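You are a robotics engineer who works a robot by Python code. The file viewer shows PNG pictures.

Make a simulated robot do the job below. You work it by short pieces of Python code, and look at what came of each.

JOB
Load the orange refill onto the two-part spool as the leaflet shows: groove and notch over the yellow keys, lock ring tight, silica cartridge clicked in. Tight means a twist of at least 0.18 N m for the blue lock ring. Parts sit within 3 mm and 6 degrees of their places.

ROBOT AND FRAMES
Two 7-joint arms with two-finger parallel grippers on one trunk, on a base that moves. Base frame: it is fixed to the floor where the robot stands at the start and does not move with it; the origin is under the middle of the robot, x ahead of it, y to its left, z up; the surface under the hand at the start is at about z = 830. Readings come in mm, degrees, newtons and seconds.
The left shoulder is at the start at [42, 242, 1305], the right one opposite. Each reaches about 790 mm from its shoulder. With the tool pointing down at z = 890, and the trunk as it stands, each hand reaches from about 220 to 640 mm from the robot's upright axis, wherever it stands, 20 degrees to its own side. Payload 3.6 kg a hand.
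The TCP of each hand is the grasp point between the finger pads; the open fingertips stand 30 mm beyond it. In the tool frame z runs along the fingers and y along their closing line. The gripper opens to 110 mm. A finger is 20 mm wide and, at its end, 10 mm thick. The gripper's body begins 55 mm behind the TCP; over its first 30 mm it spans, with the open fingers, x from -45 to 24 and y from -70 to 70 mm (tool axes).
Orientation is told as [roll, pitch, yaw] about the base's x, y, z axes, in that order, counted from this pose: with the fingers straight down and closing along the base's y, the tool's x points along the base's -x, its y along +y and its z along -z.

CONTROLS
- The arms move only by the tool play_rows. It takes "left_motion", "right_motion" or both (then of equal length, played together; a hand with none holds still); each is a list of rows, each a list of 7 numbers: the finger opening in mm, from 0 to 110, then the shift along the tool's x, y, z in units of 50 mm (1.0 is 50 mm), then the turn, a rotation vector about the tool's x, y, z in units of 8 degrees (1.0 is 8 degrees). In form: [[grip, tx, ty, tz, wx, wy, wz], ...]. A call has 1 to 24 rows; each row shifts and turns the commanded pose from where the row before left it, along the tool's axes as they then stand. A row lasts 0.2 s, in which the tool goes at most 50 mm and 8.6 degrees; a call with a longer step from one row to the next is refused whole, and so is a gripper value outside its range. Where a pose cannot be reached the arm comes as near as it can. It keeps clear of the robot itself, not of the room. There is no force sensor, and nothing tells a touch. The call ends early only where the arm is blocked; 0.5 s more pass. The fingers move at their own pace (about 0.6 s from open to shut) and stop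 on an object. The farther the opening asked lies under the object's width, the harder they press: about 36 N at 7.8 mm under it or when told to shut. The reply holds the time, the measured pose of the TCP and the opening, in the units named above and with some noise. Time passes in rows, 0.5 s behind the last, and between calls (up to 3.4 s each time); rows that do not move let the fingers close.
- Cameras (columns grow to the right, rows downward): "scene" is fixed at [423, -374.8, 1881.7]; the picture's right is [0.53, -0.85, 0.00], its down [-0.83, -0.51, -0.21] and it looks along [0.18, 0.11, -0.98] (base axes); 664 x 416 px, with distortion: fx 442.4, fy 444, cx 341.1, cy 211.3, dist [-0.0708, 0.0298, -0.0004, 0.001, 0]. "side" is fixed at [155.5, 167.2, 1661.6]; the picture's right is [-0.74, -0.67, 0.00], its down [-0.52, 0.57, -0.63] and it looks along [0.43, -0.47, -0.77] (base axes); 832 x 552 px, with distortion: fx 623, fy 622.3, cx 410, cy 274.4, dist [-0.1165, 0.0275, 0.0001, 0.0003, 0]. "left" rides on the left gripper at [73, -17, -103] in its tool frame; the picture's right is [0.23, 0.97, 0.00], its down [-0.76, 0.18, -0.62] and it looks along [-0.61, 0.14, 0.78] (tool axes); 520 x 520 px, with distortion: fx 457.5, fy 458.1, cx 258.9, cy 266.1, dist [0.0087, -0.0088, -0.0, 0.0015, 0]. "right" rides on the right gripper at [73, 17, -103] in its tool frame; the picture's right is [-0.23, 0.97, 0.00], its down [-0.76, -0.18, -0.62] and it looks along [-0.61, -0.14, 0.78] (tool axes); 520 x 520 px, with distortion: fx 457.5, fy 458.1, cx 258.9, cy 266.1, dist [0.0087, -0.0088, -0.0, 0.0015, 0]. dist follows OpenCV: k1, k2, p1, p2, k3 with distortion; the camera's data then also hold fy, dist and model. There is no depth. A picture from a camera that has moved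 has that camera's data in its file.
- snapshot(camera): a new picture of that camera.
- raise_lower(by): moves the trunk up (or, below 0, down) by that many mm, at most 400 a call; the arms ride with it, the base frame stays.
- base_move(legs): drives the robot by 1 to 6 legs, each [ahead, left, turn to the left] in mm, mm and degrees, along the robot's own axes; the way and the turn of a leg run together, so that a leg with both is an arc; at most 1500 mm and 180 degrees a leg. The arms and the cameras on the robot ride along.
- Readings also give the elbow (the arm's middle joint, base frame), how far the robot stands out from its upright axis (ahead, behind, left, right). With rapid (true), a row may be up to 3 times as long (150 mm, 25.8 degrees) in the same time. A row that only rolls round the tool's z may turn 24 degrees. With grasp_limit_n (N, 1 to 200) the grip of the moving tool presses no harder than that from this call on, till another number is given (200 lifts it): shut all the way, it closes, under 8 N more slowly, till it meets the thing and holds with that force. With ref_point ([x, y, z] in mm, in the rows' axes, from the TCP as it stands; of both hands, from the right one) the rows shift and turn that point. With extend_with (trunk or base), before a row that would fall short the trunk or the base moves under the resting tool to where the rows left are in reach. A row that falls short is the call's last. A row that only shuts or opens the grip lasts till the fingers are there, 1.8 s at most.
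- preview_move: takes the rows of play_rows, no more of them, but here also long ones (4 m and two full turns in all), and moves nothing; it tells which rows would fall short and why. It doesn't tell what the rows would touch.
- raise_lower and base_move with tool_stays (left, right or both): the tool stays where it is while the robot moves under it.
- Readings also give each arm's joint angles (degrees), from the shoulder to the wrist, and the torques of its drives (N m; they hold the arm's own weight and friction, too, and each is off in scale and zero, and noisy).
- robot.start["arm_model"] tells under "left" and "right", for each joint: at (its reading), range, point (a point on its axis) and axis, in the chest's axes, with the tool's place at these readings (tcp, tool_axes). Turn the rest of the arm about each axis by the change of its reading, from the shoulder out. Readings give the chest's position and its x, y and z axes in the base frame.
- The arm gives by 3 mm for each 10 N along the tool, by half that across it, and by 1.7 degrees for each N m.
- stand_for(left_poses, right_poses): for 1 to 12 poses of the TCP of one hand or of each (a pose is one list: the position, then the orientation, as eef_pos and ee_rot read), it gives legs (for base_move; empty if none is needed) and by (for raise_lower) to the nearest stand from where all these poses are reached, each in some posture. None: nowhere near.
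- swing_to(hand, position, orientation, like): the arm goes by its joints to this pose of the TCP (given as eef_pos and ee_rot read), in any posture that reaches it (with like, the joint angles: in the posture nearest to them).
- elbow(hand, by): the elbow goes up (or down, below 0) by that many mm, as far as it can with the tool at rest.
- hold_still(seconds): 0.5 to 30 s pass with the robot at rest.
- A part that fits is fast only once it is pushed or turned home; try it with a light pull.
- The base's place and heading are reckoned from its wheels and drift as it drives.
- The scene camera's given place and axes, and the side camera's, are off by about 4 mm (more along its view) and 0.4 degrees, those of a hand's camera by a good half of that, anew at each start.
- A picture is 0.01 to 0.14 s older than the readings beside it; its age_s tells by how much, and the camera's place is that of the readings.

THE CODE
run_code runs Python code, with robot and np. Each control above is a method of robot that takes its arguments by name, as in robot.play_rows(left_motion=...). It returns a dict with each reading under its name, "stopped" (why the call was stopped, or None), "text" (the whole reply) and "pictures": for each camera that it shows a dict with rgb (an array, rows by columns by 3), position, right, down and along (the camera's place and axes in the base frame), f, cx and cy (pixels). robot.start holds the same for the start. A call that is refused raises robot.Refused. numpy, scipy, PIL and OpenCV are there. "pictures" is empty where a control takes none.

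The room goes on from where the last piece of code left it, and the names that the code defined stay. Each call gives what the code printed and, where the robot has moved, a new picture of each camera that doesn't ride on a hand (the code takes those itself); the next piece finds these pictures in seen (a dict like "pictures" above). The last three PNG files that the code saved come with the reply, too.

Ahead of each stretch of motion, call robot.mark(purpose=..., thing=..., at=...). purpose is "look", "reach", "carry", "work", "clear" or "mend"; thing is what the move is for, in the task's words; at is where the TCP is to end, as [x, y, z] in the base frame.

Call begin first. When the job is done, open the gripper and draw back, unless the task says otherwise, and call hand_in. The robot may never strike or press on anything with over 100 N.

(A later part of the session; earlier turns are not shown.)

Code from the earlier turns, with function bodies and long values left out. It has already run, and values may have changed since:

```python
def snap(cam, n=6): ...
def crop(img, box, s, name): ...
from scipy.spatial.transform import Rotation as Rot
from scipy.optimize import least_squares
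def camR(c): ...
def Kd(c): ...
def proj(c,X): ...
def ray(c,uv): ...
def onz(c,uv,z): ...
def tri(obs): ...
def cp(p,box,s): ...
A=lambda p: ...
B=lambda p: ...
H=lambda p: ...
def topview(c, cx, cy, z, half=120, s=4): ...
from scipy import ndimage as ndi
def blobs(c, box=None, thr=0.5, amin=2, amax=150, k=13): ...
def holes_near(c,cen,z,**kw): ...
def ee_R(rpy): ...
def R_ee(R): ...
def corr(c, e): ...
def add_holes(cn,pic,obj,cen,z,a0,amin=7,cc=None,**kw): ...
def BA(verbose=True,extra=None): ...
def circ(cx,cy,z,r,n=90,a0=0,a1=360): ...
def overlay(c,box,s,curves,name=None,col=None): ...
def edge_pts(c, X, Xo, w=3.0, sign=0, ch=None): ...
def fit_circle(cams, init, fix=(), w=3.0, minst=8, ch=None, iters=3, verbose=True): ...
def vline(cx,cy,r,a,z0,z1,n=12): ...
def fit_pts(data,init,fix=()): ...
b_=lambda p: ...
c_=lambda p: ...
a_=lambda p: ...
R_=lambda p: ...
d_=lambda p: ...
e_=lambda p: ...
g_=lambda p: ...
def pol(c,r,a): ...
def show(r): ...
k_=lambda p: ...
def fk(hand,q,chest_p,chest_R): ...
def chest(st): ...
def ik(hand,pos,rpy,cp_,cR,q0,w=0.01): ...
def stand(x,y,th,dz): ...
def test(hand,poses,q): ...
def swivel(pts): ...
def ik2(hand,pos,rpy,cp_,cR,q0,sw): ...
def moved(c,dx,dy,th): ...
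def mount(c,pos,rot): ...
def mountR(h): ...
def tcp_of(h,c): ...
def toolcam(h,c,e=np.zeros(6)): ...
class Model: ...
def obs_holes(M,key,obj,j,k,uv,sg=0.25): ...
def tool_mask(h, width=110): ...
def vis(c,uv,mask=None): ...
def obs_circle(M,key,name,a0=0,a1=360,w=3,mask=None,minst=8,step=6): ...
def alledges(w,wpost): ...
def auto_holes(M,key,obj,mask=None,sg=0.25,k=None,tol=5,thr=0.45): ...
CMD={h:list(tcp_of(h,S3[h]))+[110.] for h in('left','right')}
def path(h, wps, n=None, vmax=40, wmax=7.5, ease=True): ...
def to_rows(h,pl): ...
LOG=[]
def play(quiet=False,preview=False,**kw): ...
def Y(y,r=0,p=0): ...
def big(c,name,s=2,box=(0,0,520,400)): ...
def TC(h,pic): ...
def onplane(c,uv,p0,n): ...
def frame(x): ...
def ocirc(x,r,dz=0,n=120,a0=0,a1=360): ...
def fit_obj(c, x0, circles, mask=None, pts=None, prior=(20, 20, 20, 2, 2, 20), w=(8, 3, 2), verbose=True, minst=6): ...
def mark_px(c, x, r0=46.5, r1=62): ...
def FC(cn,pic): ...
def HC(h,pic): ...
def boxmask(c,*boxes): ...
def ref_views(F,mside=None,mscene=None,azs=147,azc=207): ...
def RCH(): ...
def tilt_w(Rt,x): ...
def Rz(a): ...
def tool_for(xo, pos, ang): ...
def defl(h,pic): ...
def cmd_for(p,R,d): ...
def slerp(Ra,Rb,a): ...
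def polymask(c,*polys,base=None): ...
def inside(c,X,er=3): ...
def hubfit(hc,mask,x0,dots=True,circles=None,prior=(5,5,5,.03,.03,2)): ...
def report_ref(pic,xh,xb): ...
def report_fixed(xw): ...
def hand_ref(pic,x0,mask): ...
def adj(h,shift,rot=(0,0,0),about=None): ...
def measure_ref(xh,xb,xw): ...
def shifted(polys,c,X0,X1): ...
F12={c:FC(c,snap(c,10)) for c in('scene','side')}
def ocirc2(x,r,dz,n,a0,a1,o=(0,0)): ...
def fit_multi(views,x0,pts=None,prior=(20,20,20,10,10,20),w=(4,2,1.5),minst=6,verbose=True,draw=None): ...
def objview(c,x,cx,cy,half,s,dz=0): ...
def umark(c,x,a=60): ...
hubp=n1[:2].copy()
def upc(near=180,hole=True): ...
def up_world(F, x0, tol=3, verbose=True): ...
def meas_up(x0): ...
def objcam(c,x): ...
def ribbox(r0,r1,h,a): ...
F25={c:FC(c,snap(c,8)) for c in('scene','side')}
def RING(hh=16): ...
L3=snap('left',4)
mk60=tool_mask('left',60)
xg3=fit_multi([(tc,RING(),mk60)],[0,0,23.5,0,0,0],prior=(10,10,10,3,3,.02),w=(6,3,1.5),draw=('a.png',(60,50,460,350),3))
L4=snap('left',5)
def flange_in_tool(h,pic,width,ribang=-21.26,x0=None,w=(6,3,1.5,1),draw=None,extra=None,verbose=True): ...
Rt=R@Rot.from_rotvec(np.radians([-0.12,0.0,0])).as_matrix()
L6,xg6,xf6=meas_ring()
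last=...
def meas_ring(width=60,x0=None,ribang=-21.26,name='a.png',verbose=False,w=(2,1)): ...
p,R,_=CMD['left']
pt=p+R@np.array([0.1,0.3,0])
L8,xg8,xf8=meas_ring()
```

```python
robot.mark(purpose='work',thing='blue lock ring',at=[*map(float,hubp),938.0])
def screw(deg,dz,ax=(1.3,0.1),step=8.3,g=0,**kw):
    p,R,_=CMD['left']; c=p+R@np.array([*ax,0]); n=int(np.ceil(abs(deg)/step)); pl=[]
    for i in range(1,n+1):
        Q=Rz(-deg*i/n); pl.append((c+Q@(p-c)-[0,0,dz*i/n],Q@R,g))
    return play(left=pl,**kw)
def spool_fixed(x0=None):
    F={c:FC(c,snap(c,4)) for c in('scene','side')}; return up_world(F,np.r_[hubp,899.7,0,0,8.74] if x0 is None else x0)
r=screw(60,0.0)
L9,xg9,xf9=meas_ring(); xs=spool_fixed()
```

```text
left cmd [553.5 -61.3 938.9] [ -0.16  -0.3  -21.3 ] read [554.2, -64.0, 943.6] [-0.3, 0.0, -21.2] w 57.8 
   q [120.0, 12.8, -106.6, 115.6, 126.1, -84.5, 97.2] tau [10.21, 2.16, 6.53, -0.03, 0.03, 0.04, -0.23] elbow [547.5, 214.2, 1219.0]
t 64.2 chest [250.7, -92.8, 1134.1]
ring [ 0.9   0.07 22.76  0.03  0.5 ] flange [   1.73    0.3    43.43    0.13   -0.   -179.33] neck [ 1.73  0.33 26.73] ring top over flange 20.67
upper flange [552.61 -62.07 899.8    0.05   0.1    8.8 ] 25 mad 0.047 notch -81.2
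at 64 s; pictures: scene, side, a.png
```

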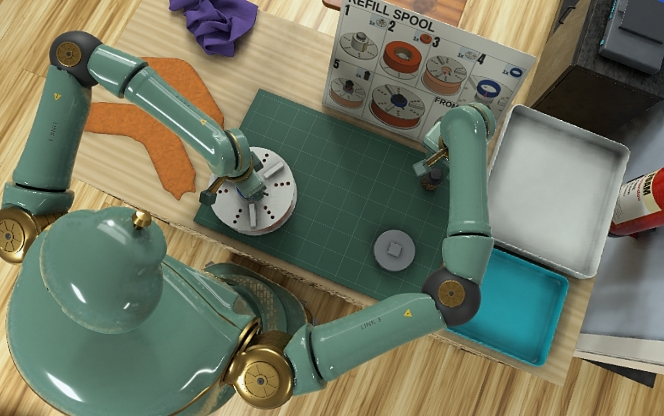

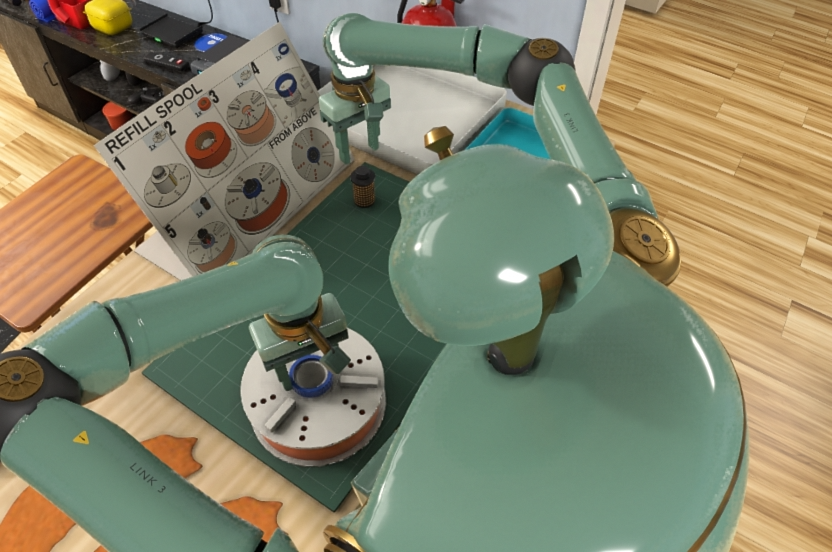

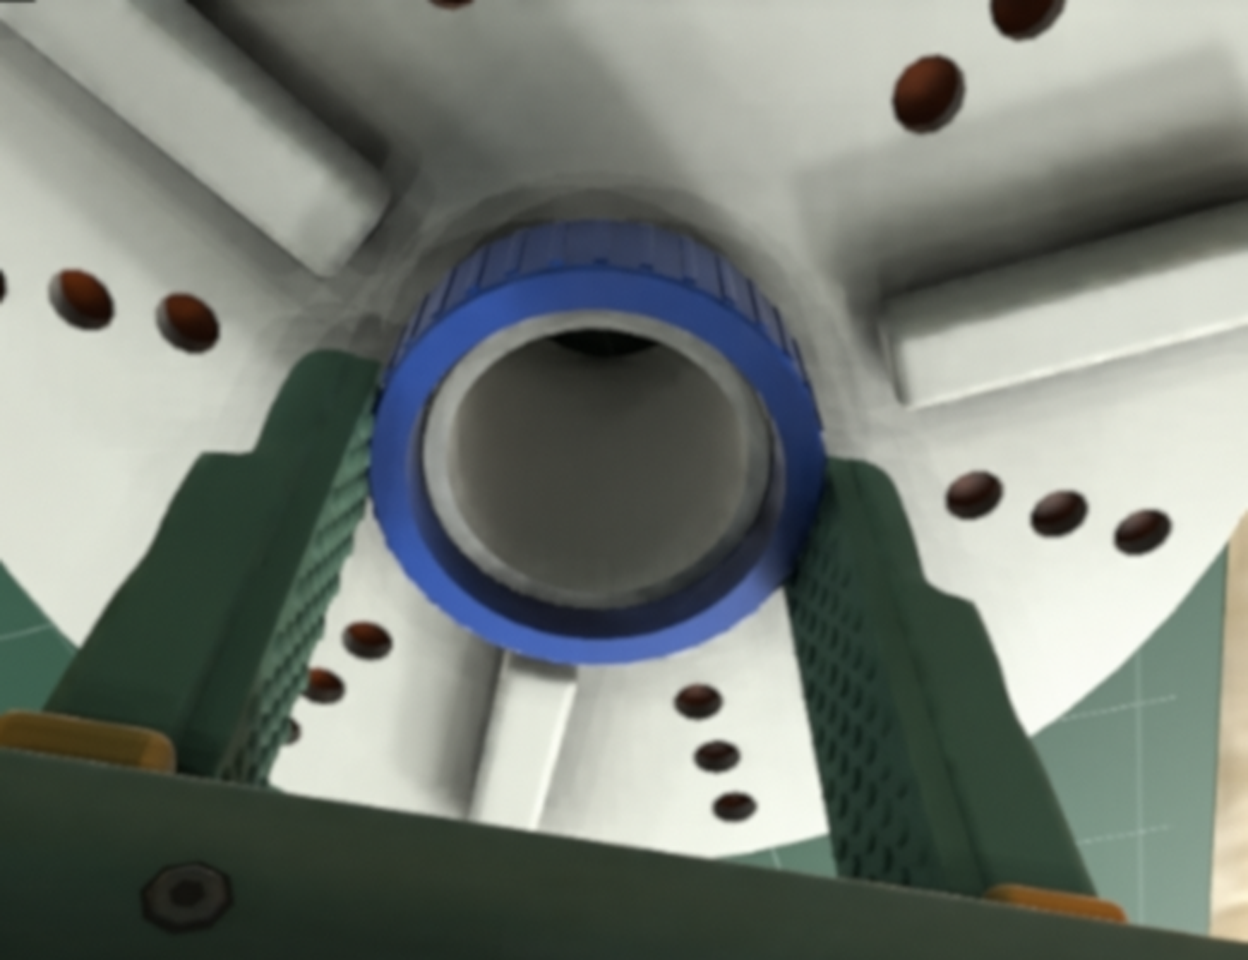

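```python
r=screw(180,1.1,ax=(1.4,0.15)); print([l for l in r['text'].split('\n') if 'allow' in l])
L10,xg10,xf10=meas_ring(); xs=spool_fixed()
```

```text
left cmd [551.  -60.  937.8] [ -0.16  -0.3  158.7 ] read [550.7, -62.3, 942.0] [-0.1, -0.2, 158.9] w 57.8 
   q [91.2, 14.4, -80.3, 116.0, 128.8, -125.9, -60.6] tau [9.95, 1.39, 6.24, 1.12, -0.57, -0.02, -0.23] elbow [553.7, 220.2, 1080.4]
t 68.9 chest [250.1, -93.2, 1136.0]
["left joints allow a turn about the tool's z of: [130.0, -300.0]"]
ring [ 2.11 -0.13 21.54 -0.34  0.76] flange [ 2.41 -0.89 41.86  0.23  0.31  5.58] neck [ 2.32 -0.82 25.17] ring top over flange 20.33
upper flange [553.69 -61.54 899.68  -0.21  -0.12   3.78] 14 mad 0.029 notch -86.22
at 69 s; pictures: scene, side, a.png
```

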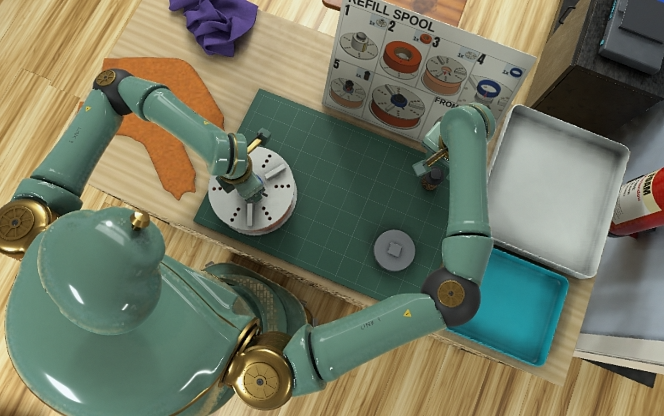

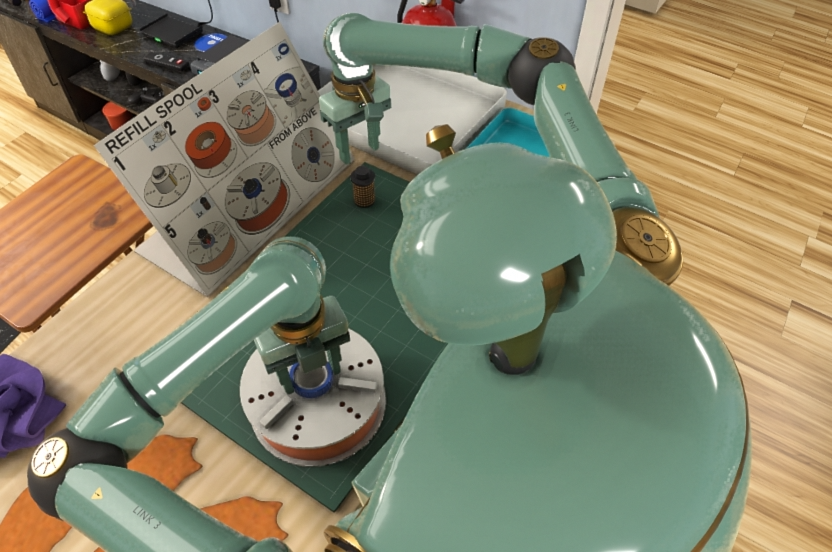

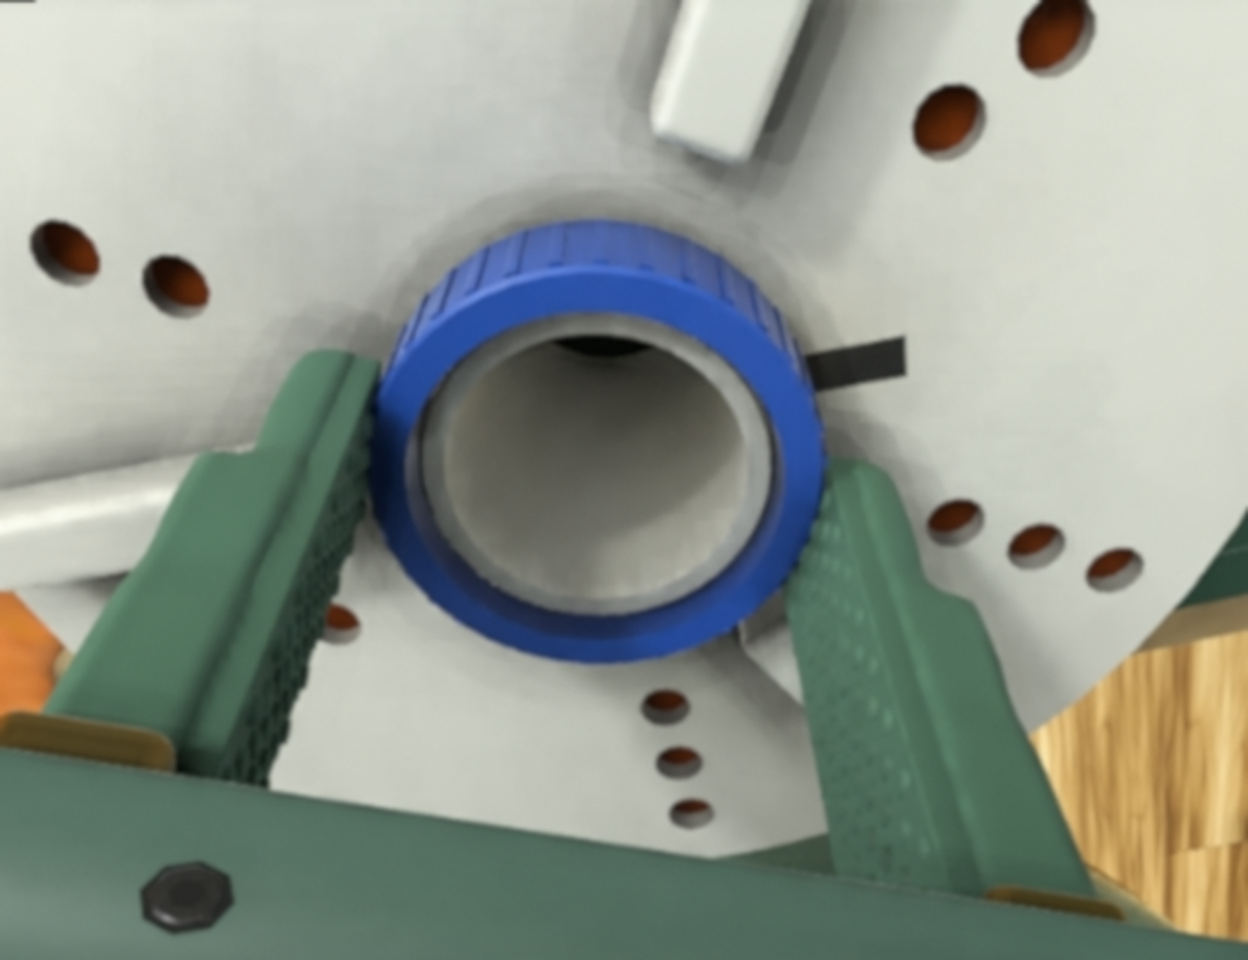

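```python
F27={c:FC(c,snap(c,8)) for c in('scene','side')}
def basefit(F): return fit_multi([(F['side'],[(100.1,0,(-1,-1,-1),125,200)],None),(F['scene'],[(100.1,0,(-1,-1,-1),215,290)],None)],np.r_[hubp,839.6,0,0,0],prior=(5,5,.02,.005,.005,.02),w=(2,1.5))
basefit(F12); basefit(F25); basefit(F27)
for L,xf in((L8,xf8),(L9,xf9),(L10,xf10)):
    tc=TC('left',L); po,Ro=frame(xf); nk=po-Ro[:,2]*16.7
    xn=fit_multi([(tc,[(19.6,0,(1,1,1),-60,60),(23.0,0,(-1,-1,0),110,250)],None)],np.r_[1.5,0.3,nk[2],0,0,0],prior=(5,5,.05,.02,.02,.02),w=(3,1.5),minst=3,draw=('a.png',(140,80,360,290),5)); print('flange-neck',nk[:2]-xn[:2])
# rib and ring heights
o=objcam(TC('left',L9),xf9); 
crop(L9['rgb'],(350,60,520,190),7,'b.png'); crop(F27['side']['rgb'],(265,340,385,440),10,'c.png')
```

```text
fit [551.94 -62.49 839.6   -0.    -0.    -0.  ] mad 0.111 [21, 13] sd [0.14 0.19 0.02 0.   0.   0.02]
fit [551.87 -62.57 839.6   -0.    -0.     0.  ] mad 0.194 [21, 13] sd [0.18 0.19 0.02 0.   0.   0.02]
fit [552.35 -62.41 839.6   -0.     0.    -0.  ] mad 0.181 [21, 13] sd [0.18 0.21 0.02 0.   0.   0.02]
fit [ 2.14 -0.11 27.21  0.    0.    0.  ] mad 0.134 [31, 43] sd [0.04 0.05 0.04 0.02 0.02 0.02]
flange-neck [-0.602  0.611]
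fit [ 1.83 -0.15 27.33  0.   -0.   -0.  ] mad 0.131 [31, 43] sd [0.12 0.05 0.19 0.02 0.02 0.02]
flange-neck [-0.095  0.488]
fit [ 1.83 -0.04 25.73  0.    0.   -0.  ] mad 0.105 [32, 43] sd [0.11 0.06 0.17 0.02 0.02 0.02]
flange-neck [ 0.489 -0.783]
at 69 s; pictures: a.png, b.png, c.png
```

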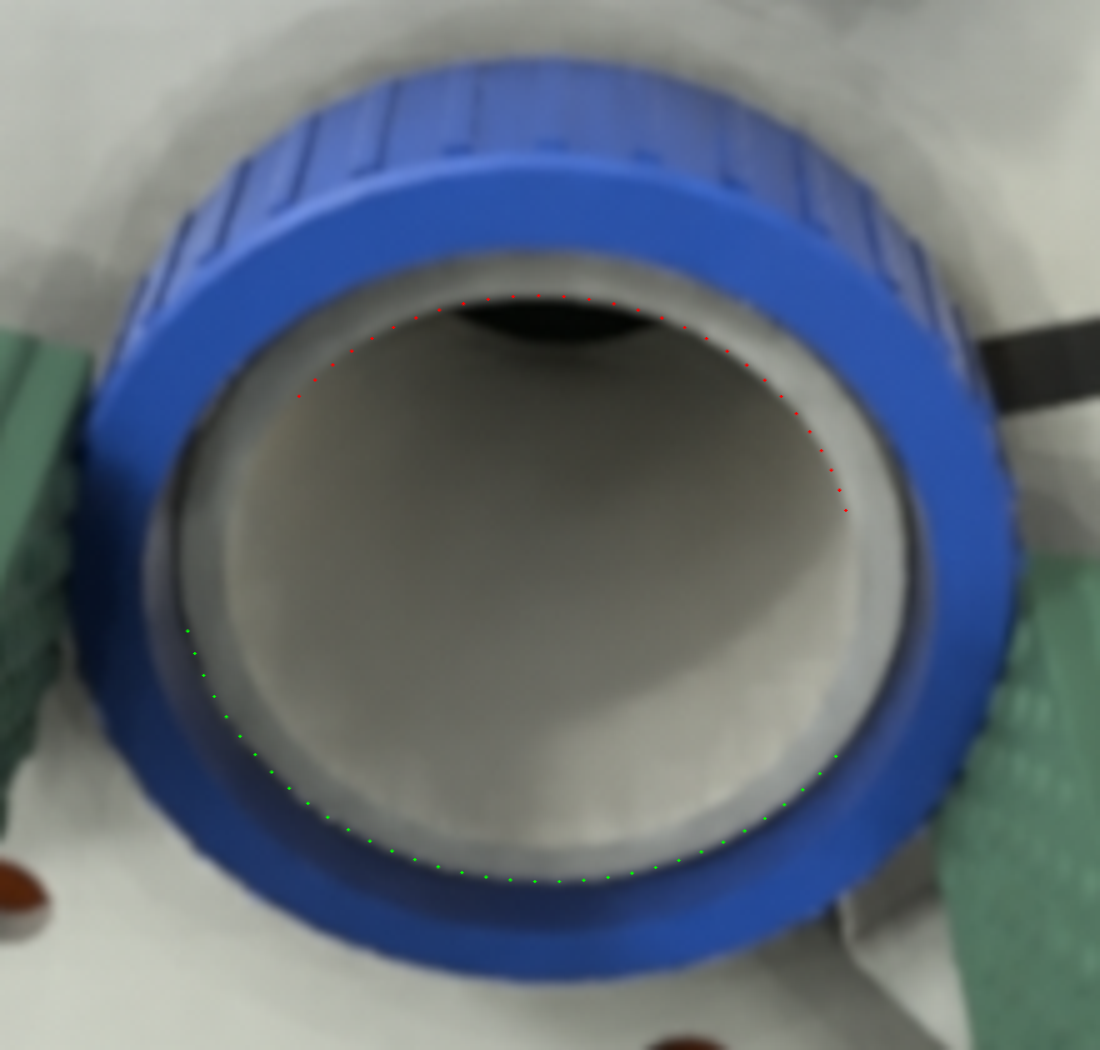

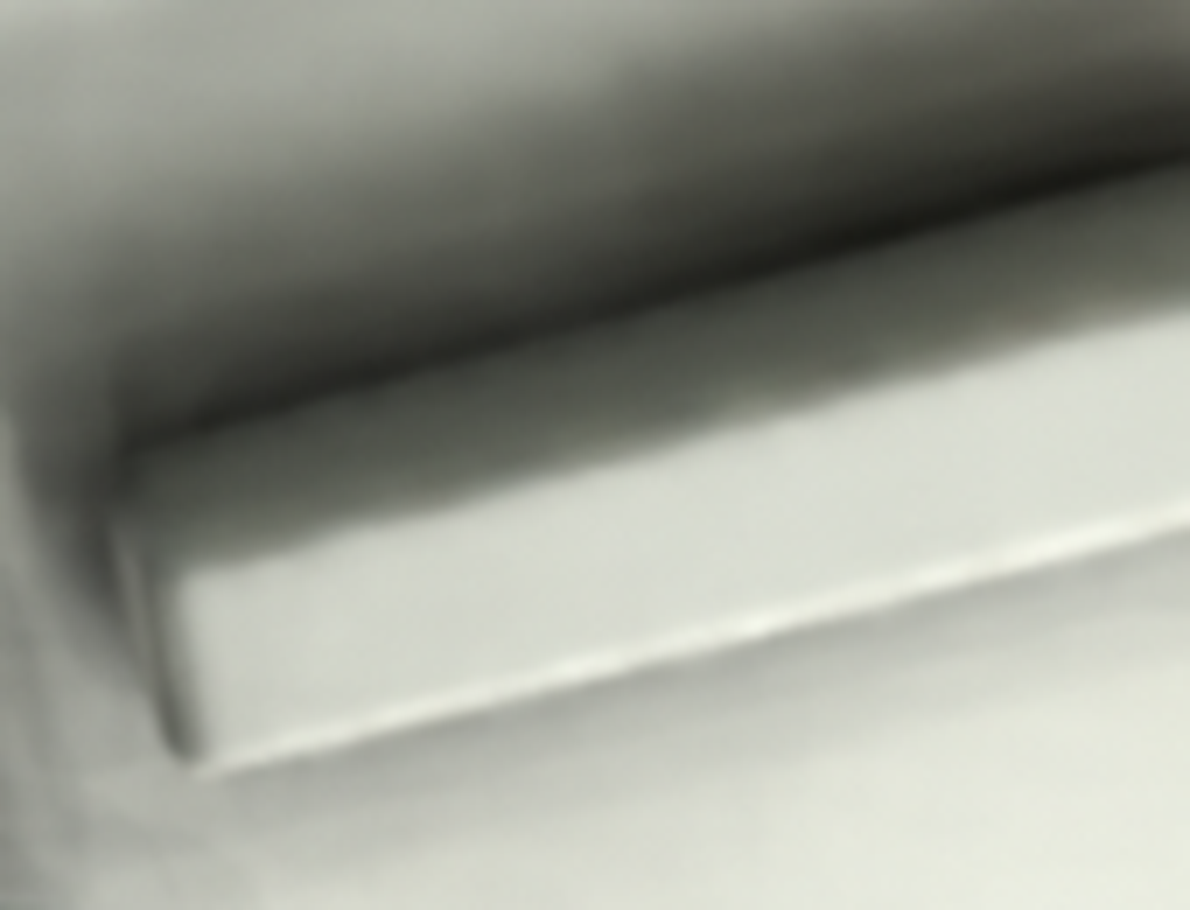

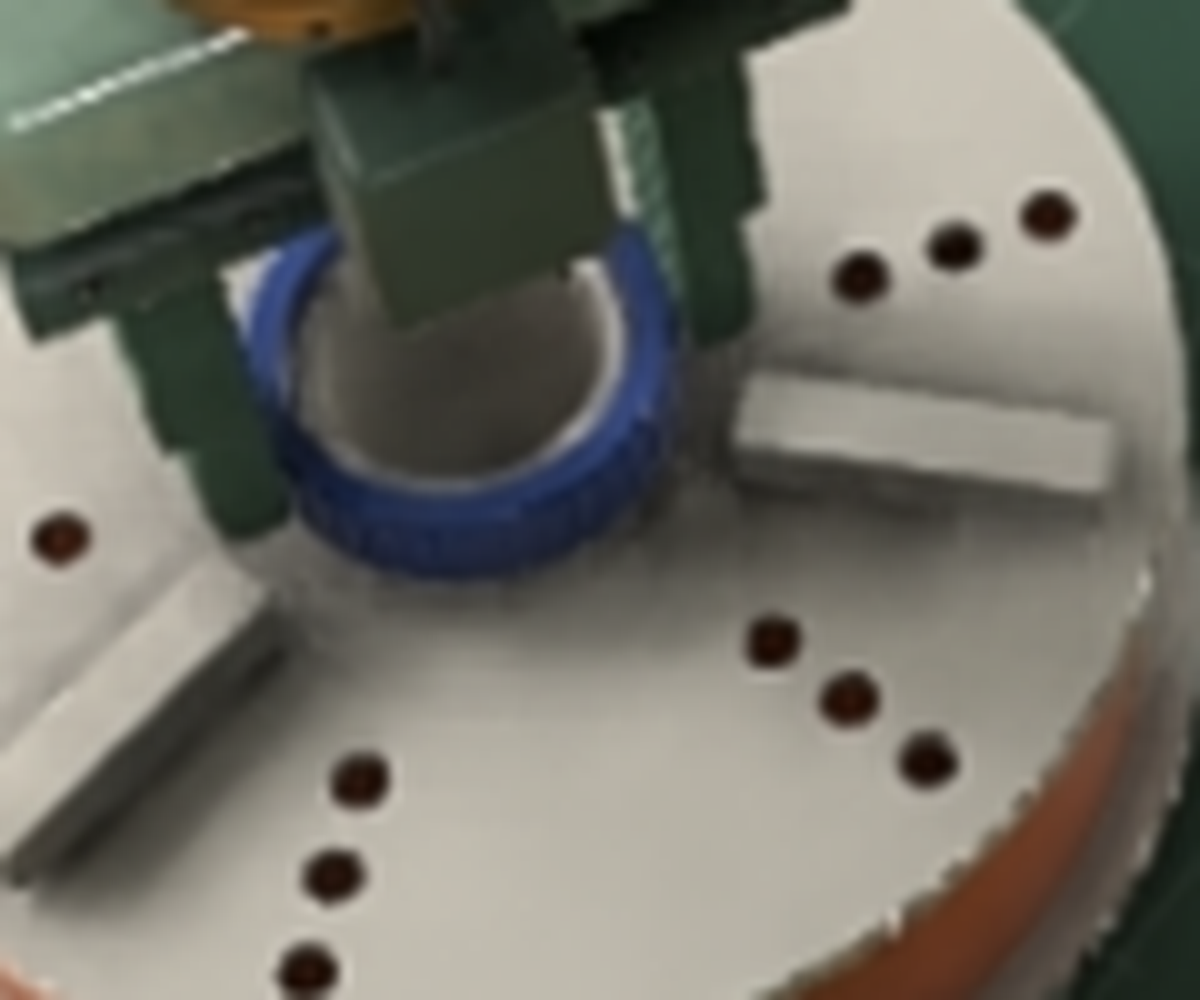

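```python
x=xf9.copy(); x[5]+=240; o=objcam(TC('left',L9),x); q_=lambda p:cp(p,(350,60),7)
B0=onplane(o,q_([(130,445),(600,315),(1190,160)]),[0,0,0],[0,0,1]); print('base line',B0)
yb=B0[:,1].mean()
print('near top',onplane(o,q_([(190,578),(600,468),(1190,305)]),[0,yb,0],[0,1,0]))
print('far top',onplane(o,q_([(195,775),(750,640),(1190,522)]),[0,-yb,0],[0,1,0]))
x=xf10.copy(); o=objcam(TC('left',L10),x)
for h_ in(11,12,13): print(h_,onplane(o,cp([(650,135),(750,165)],(0,0),2.4),[0,0,-h_],[0,0,1]).round(1).tolist())
# ring height in the hand: lower inner rim against the white flange (L4) and against the mat (L3)
for L in(L3,L4):
    tc=TC('left',L)
    xg=fit_multi([(tc,[(24.3,0,(0,0,1),95,265),(29.3,0,None,100,260),(24.3,0,None,-60,60)],mk60)],xg3,prior=(10,10,10,.3,.3,.02),w=(2,1))
    uv,stg=edge_pts(tc,ocirc(xg,24.3,15.5,40,120,240),ocirc(xg,26,15.5,40,120,240),5,ch=(-1,-1,0)); p,R=frame(xg)
    s=least_squares(lambda z:np.hypot(*((onplane(tc,uv,p+R[:,2]*z[0],R[:,2])-p)@R)[:,:2].T)-24.3,[15],loss='cauchy',f_scale=.2); print('ring height',s.x)
```

```text
base line [[41.617 -5.838  0.   ]
 [62.615 -5.812  0.   ]
 [87.509 -5.429  0.   ]]
near top [[ 41.478  -5.693 -14.361]
 [ 58.408  -5.693 -14.401]
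 [ 81.632  -5.693 -14.03 ]]
far top [[ 40.99    5.693 -10.684]
 [ 65.134   5.693 -11.392]
 [ 83.524   5.693 -10.996]]
11 [[40.2, -5.9, -11.0], [40.8, 6.0, -11.0]]
12 [[40.5, -6.0, -12.0], [41.0, 5.8, -12.0]]
13 [[40.7, -6.1, -13.0], [41.3, 5.6, -13.0]]
fit [ 1.47 -0.06 22.1  -0.27  0.24 -0.  ] mad 0.057 [57, 56, 40] sd [0.09 0.04 0.17 0.13 0.18 0.02]
ring height [14.32]
fit [ 1.76 -0.06 21.67 -0.05  0.9  -0.  ] mad 0.133 [57, 56, 40] sd [0.11 0.04 0.19 0.19 0.2  0.02]
ring height [13.879]
at 69 s; pictures: none, as the robot has not moved
```

```python
r=screw(6,0,ax=(1.6,0.0),quiet=True)
p,R,_=CMD['left']
r=play(left=[(p,R,68)]*2)
L11,xg11,xf11=meas_ring(68,ribang=-26.2,w=(4,2,1),x0=[1.5,0,20.5,0,0,0]); xs=spool_fixed(np.r_[553.7,-61.5,899.7,0,0,3.8])
```

```text
left cmd [551.1 -59.9 937.8] [ -0.16  -0.3  152.7 ] read [550.7, -63.9, 937.8] [-0.1, -0.5, 152.4] w 67.9 
   q [89.0, 14.1, -79.0, 116.1, 129.0, -128.7, -65.6] tau [13.91, 1.66, 9.31, 2.0, -0.04, 0.27, -0.27] elbow [550.0, 219.0, 1073.7]
t 70.3 chest [249.7, -94.1, 1135.3]
ring [ 1.72 -0.2  17.61 -0.24  0.64] flange [ 2.07 -1.13 37.57 -0.19  0.45 -1.27] neck [ 1.94 -1.19 20.87] ring top over flange 19.96
upper flange [553.76 -61.54 899.81  -0.03   0.01   3.78] 26 mad 0.04 notch -86.22
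at 70 s; pictures: scene, side, a.png
```

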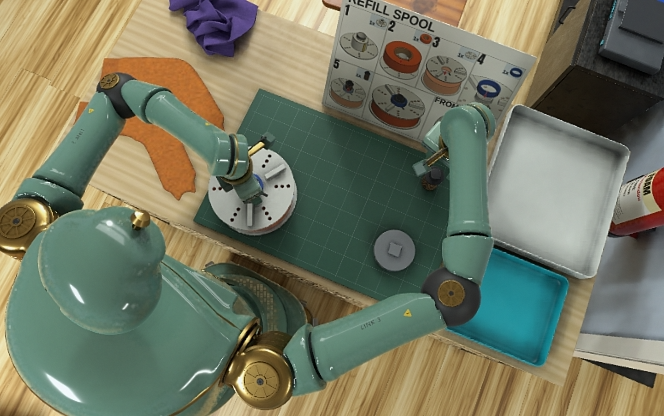

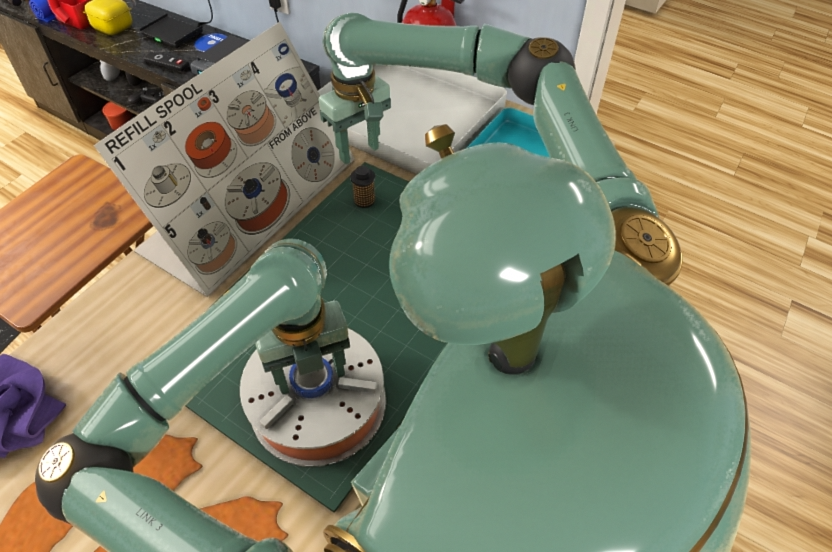

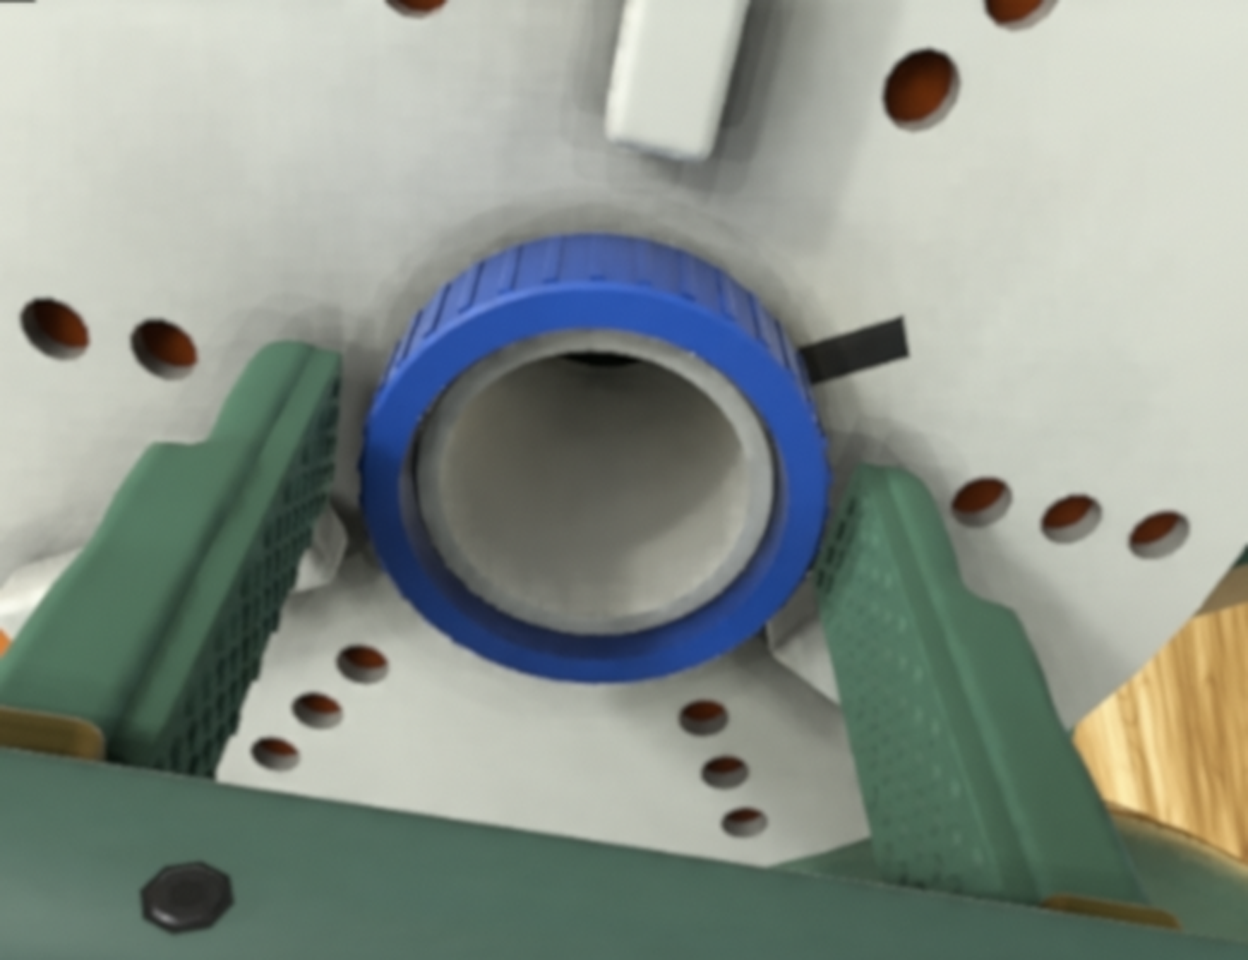

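```python
robot.mark(purpose='mend',thing='upper spool flange',at=[*map(float,hubp),938.0])
r=screw(-13.2,0,ax=(1.7,0),step=4.5,g=68)
xs=spool_fixed(np.r_[553,-62,899.7,0,0,7]); print(xs[:2]-hubp)
L12,xg12,xf12=meas_ring(68,ribang=xs[5]-30,w=(4,2,1),x0=xg11)
```

```text
left cmd [550.9 -60.3 937.8] [ -0.16  -0.3  165.9 ] read [551.2, -64.3, 938.0] [-0.2, -0.4, 165.7] w 67.9 
   q [91.5, 14.5, -81.2, 115.9, 127.9, -124.6, -54.7] tau [12.85, 0.83, 9.15, 1.43, 0.15, 0.34, -0.14] elbow [552.4, 222.3, 1083.6]
t 71.2 chest [249.7, -94.2, 1135.3]
upper flange [552.21 -60.93 899.81   0.23   0.1    7.24] 28 mad 0.046 notch -82.76
[-0.158  1.34 ]
ring [ 0.89  0.24 17.82 -0.32  0.43] flange [-0.23 -0.57 37.89  0.03  0.31  8.24] neck [-0.33 -0.56 21.19] ring top over flange 20.06
at 71 s; pictures: scene, side, a.png
```

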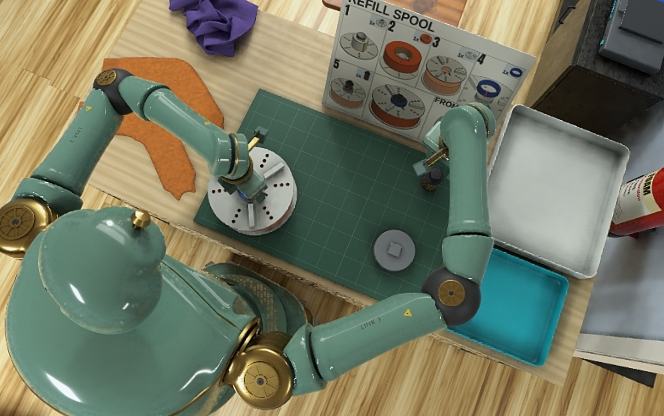

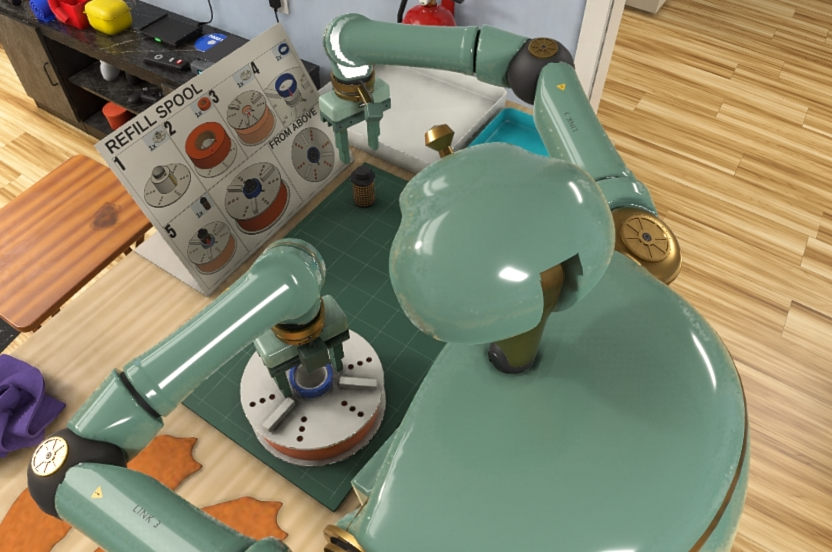

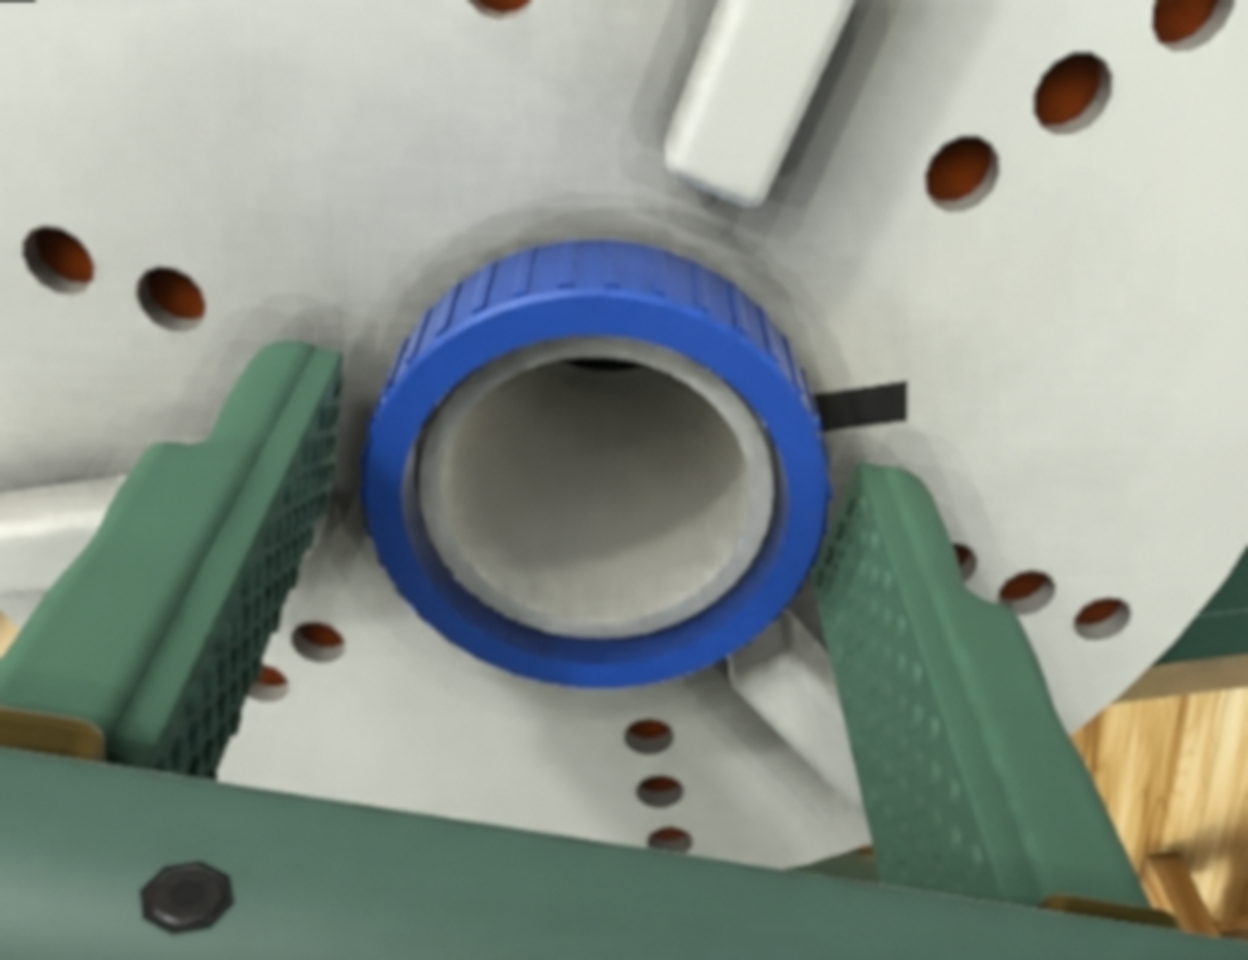

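```python
robot.mark(purpose='work',thing='blue lock ring',at=[*map(float,hubp),943.0])
def rollback(shift,deg,g=68,pre=0):
    p,R,_=CMD['left']; p1=p+R@np.array(shift); R1=Rz(-pre)@R
    rows=to_rows('left',[(p+(p1-p)*.6,R1,g),(p1,R1,g)])
    n=int(np.ceil((deg+pre)/22))+1; v=np.ones(n); v[0]=v[-1]=.5; v=v/v.sum()*(deg+pre)
    rows+=[[g,0,0,0,0,0,float(-a/8)] for a in v]
    r=robot.play_rows(left_motion=rows); LOG.append(r)
    CMD['left']=[p1,R1@Rz(-(deg+pre)),g]
    print(r['stopped'],'cmd',p1.round(1),R_ee(CMD['left'][1]).round(2),'read',r['left_eef_pos'],r['left_ee_rot'],r['left_joint angles'],r['left_joint torques'],[l for l in r['text'].split('\n') if 'left joints allow' in l],r['t'])
    return r
r=rollback([0.9,0.2,-7.8],255,pre=2)
xs=spool_fixed(xs); print(xs[:2]-hubp)
L13,xg13,xf13=meas_ring(68,ribang=xs[5]-30,w=(6,3,1.5,1),x0=[0,0,25.6,0,0,0])
```

```text
None cmd [551.8 -60.7 945.6] [ 0.33 -0.09 60.9 ] read [551.1, -63.0, 945.2] [0.5, -0.1, 61.1] [136.1, 5.7, -121.5, 116.0, 132.6, -63.3, 165.9] [12.69, 4.99, 7.74, -1.19, -0.09, 0.16, -0.17] ["left joints allow a turn about the tool's z of: [360.0, -40.0]"] 74.7
upper flange [551.99 -61.12 899.91  -0.04   0.04   7.75] 26 mad 0.048 notch -82.25
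[-0.385  1.151]
ring [-0.37 -1.7  24.47 -1.31  0.7 ] flange [ -0.71  -0.19  44.09   1.08  -0.01 -96.27] neck [-0.71  0.13 27.39] ring top over flange 19.59
at 75 s; pictures: scene, side, a.png
```

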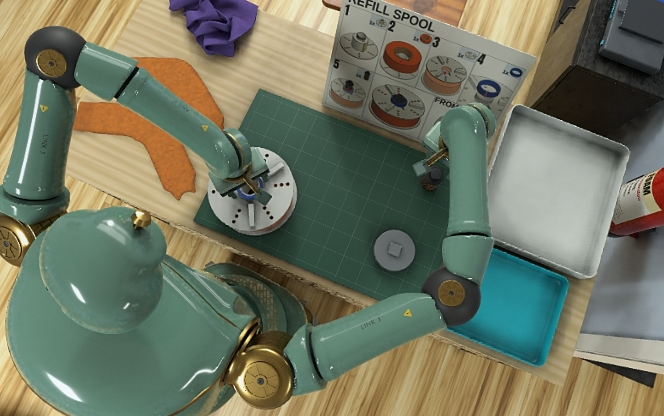

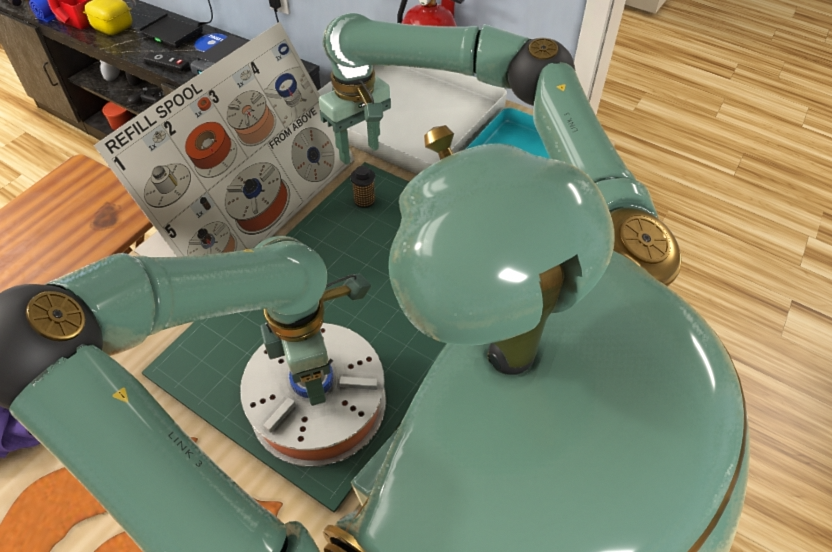

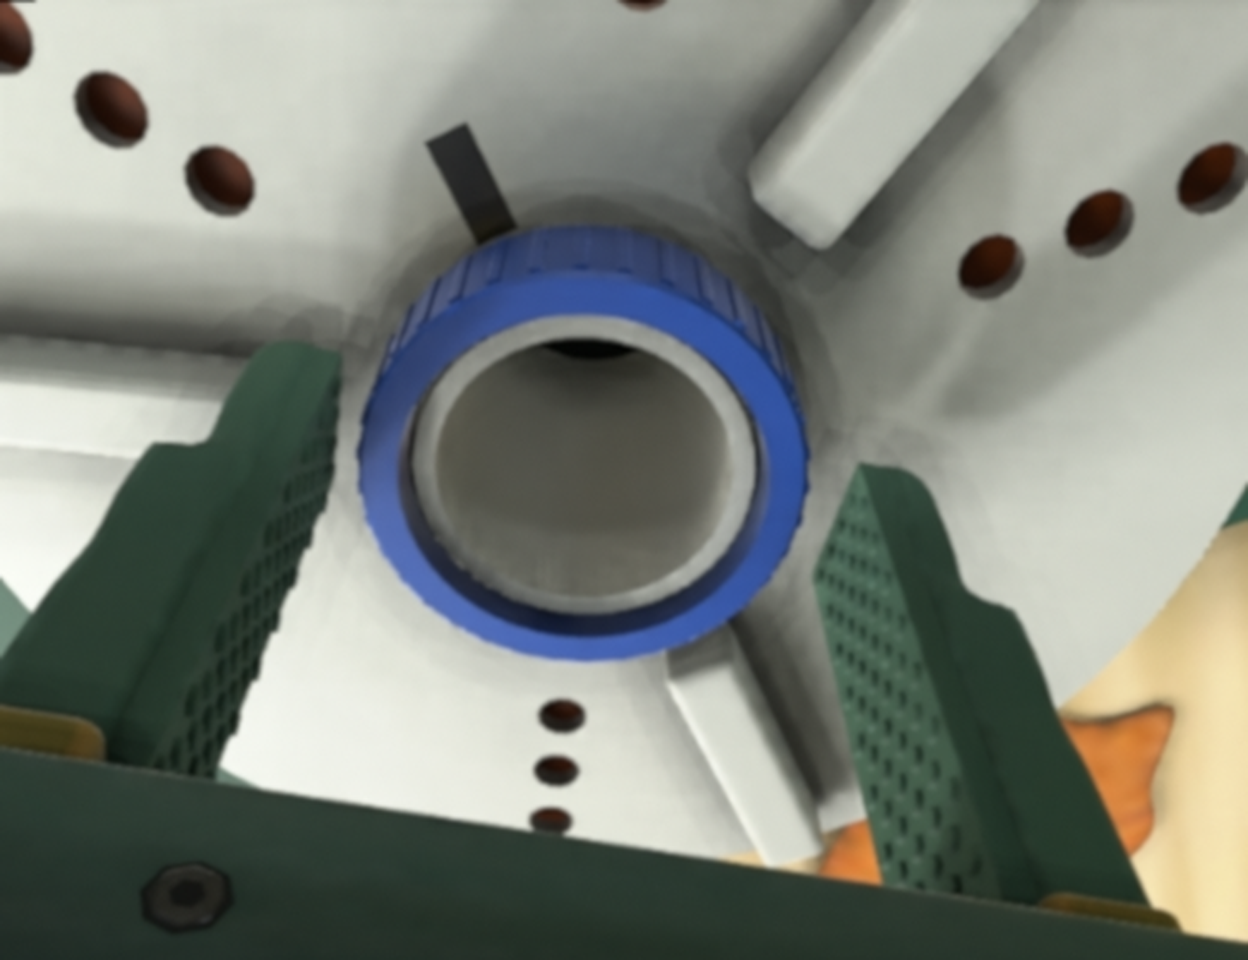

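```python
def meas2(width,ribang,zr,name='a.png',L=None):
    L=L or snap('left',4); tc=TC('left',L); m=tool_mask('left',width)
    p,R=tcp_of('left',L); c0=R.T@(np.r_[hubp,899.7+zr]-p)
    ex=~ndi.binary_dilation(inside(tc,circ(*c0,30),1),iterations=8)
    xf=flange_in_tool('left',L,width,ribang,extra=ex,verbose=False); xf=flange_in_tool('left',L,width,ribang,x0=xf,extra=ex,verbose=False,w=(2,1))
    po,Ro=frame(xf); nk=po-Ro[:,2]*16.4
    xn=fit_multi([(tc,[(19.6,0,(1,1,1),-60,60),(23.0,0,(-1,-1,0),110,250)],m)],np.r_[nk,xf[3:5],0],prior=(5,5,.02,.01,.01,.02),w=(4,2,1.2),minst=3,verbose=False)
    xg=fit_multi([(tc,[(24.3,0,(0,0,1),95,265),(29.3,0,None,100,260),(24.3,0,(-1,-1,1),-60,60)],m)],np.r_[xn[:3]-Ro[:,2]*(zr-16.4),xf[3:5],0],prior=(5,5,5,.01,.01,.02),w=(3,2,1),verbose=False)
    print('flange',xf.round(2),'neck',xn[:3].round(2),'ring',xg[:3].round(2),'| ring over flange',round(xf[2]-xg[2],2),'tips over flange',round(xf[2]-30,2))
    if name: overlay(tc,(0,0,520,380),2.4,[ocirc(xg,24.3,0,60),ocirc(xg,29.3,0,60),ocirc(xn,19.6,0,60),ocirc(xf,100)]+[ocirc2(xf,4.2,0,10,0,360,pol([0,0],r_,30+60*k)) for k in range(6) for r_ in(58,72,86)],name)
    return L,xf,xn,xg
meas2(60,-21.26,21.4,None,L8); meas2(60,-21.26,20.9,None,L9); meas2(60,-26.2,19.5,None,L10); meas2(68,-22.7,19.5,None,L12)
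L13,xf13,xn13,xg13=meas2(68,-22.3,19.5,'a.png',L13)
```

```text
flange [   1.52    0.46   43.89    0.17   -0.02 -119.9 ] neck [ 2.   -0.02 27.49] ring [ 1.58  0.02 22.21] | ring over flange 21.68 tips over flange 13.89
flange [   1.74    0.29   43.44    0.12   -0.02 -179.34] neck [ 2.01 -0.15 27.04] ring [ 1.56  0.01 22.18] | ring over flange 21.26 tips over flange 13.44
flange [ 2.4  -0.88 41.88  0.23  0.32  5.59] neck [ 1.93 -0.02 25.48] ring [ 1.07  0.11 22.88] | ring over flange 19.0 tips over flange 11.88
flange [-0.23 -0.57 37.88  0.04  0.31  8.24] neck [ 0.84  0.23 21.48] ring [ 0.04  0.45 18.7 ] | ring over flange 19.19 tips over flange 7.88
flange [ -0.71  -0.19  44.08   1.08  -0.   -96.26] neck [ 0.18 -1.31 27.68] ring [-0.29 -1.14 24.48] | ring over flange 19.6 tips over flange 14.08
at 75 s; pictures: a.png
```

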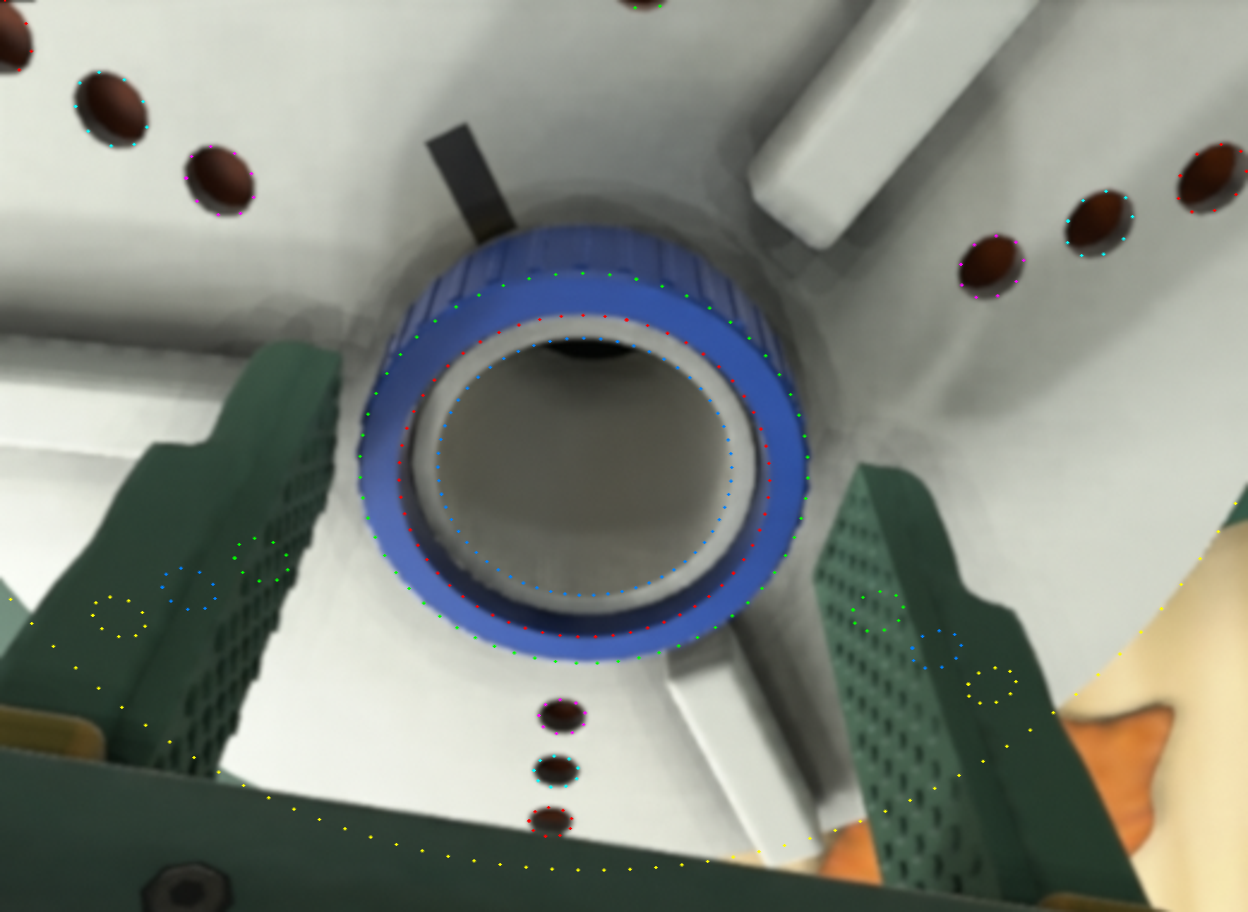

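```python
def retool(shift,rot,about=(0,0,25)):
    p,R,g=CMD['left']; Q=Rot.from_rotvec(np.radians(rot)).as_matrix(); a=np.array(about,float)
    return p+R@(a-Q@a+np.array(shift,float)),R@Q
pt,Rt=retool([0,-1.1,-1.1],[0.8,0,0])
r=play(left=[(pt,Rt,68)])
L14,xf14,xn14,xg14=meas2(68,-22.3,19.4)
```

```text
left cmd [552.4 -61.1 946.7] [-0.47 -0.09 60.9 ] read [552.4, -63.3, 947.5] [-0.4, 0.2, 61.0] w 67.9 
   q [136.2, 6.3, -121.3, 116.2, 131.7, -62.7, 165.7] tau [11.95, 4.25, 7.2, -1.92, 0.11, 0.17, -0.24] elbow [516.4, 176.3, 1298.2]
t 75.4 chest [250.1, -94.2, 1134.6]
flange [ -0.94   2.    46.14   0.15  -0.55 -96.6 ] neck [ 0.13  0.63 29.74] ring [-0.41  0.77 26.68] | ring over flange 19.46 tips over flange 16.14
at 75 s; pictures: scene, side, a.png
```

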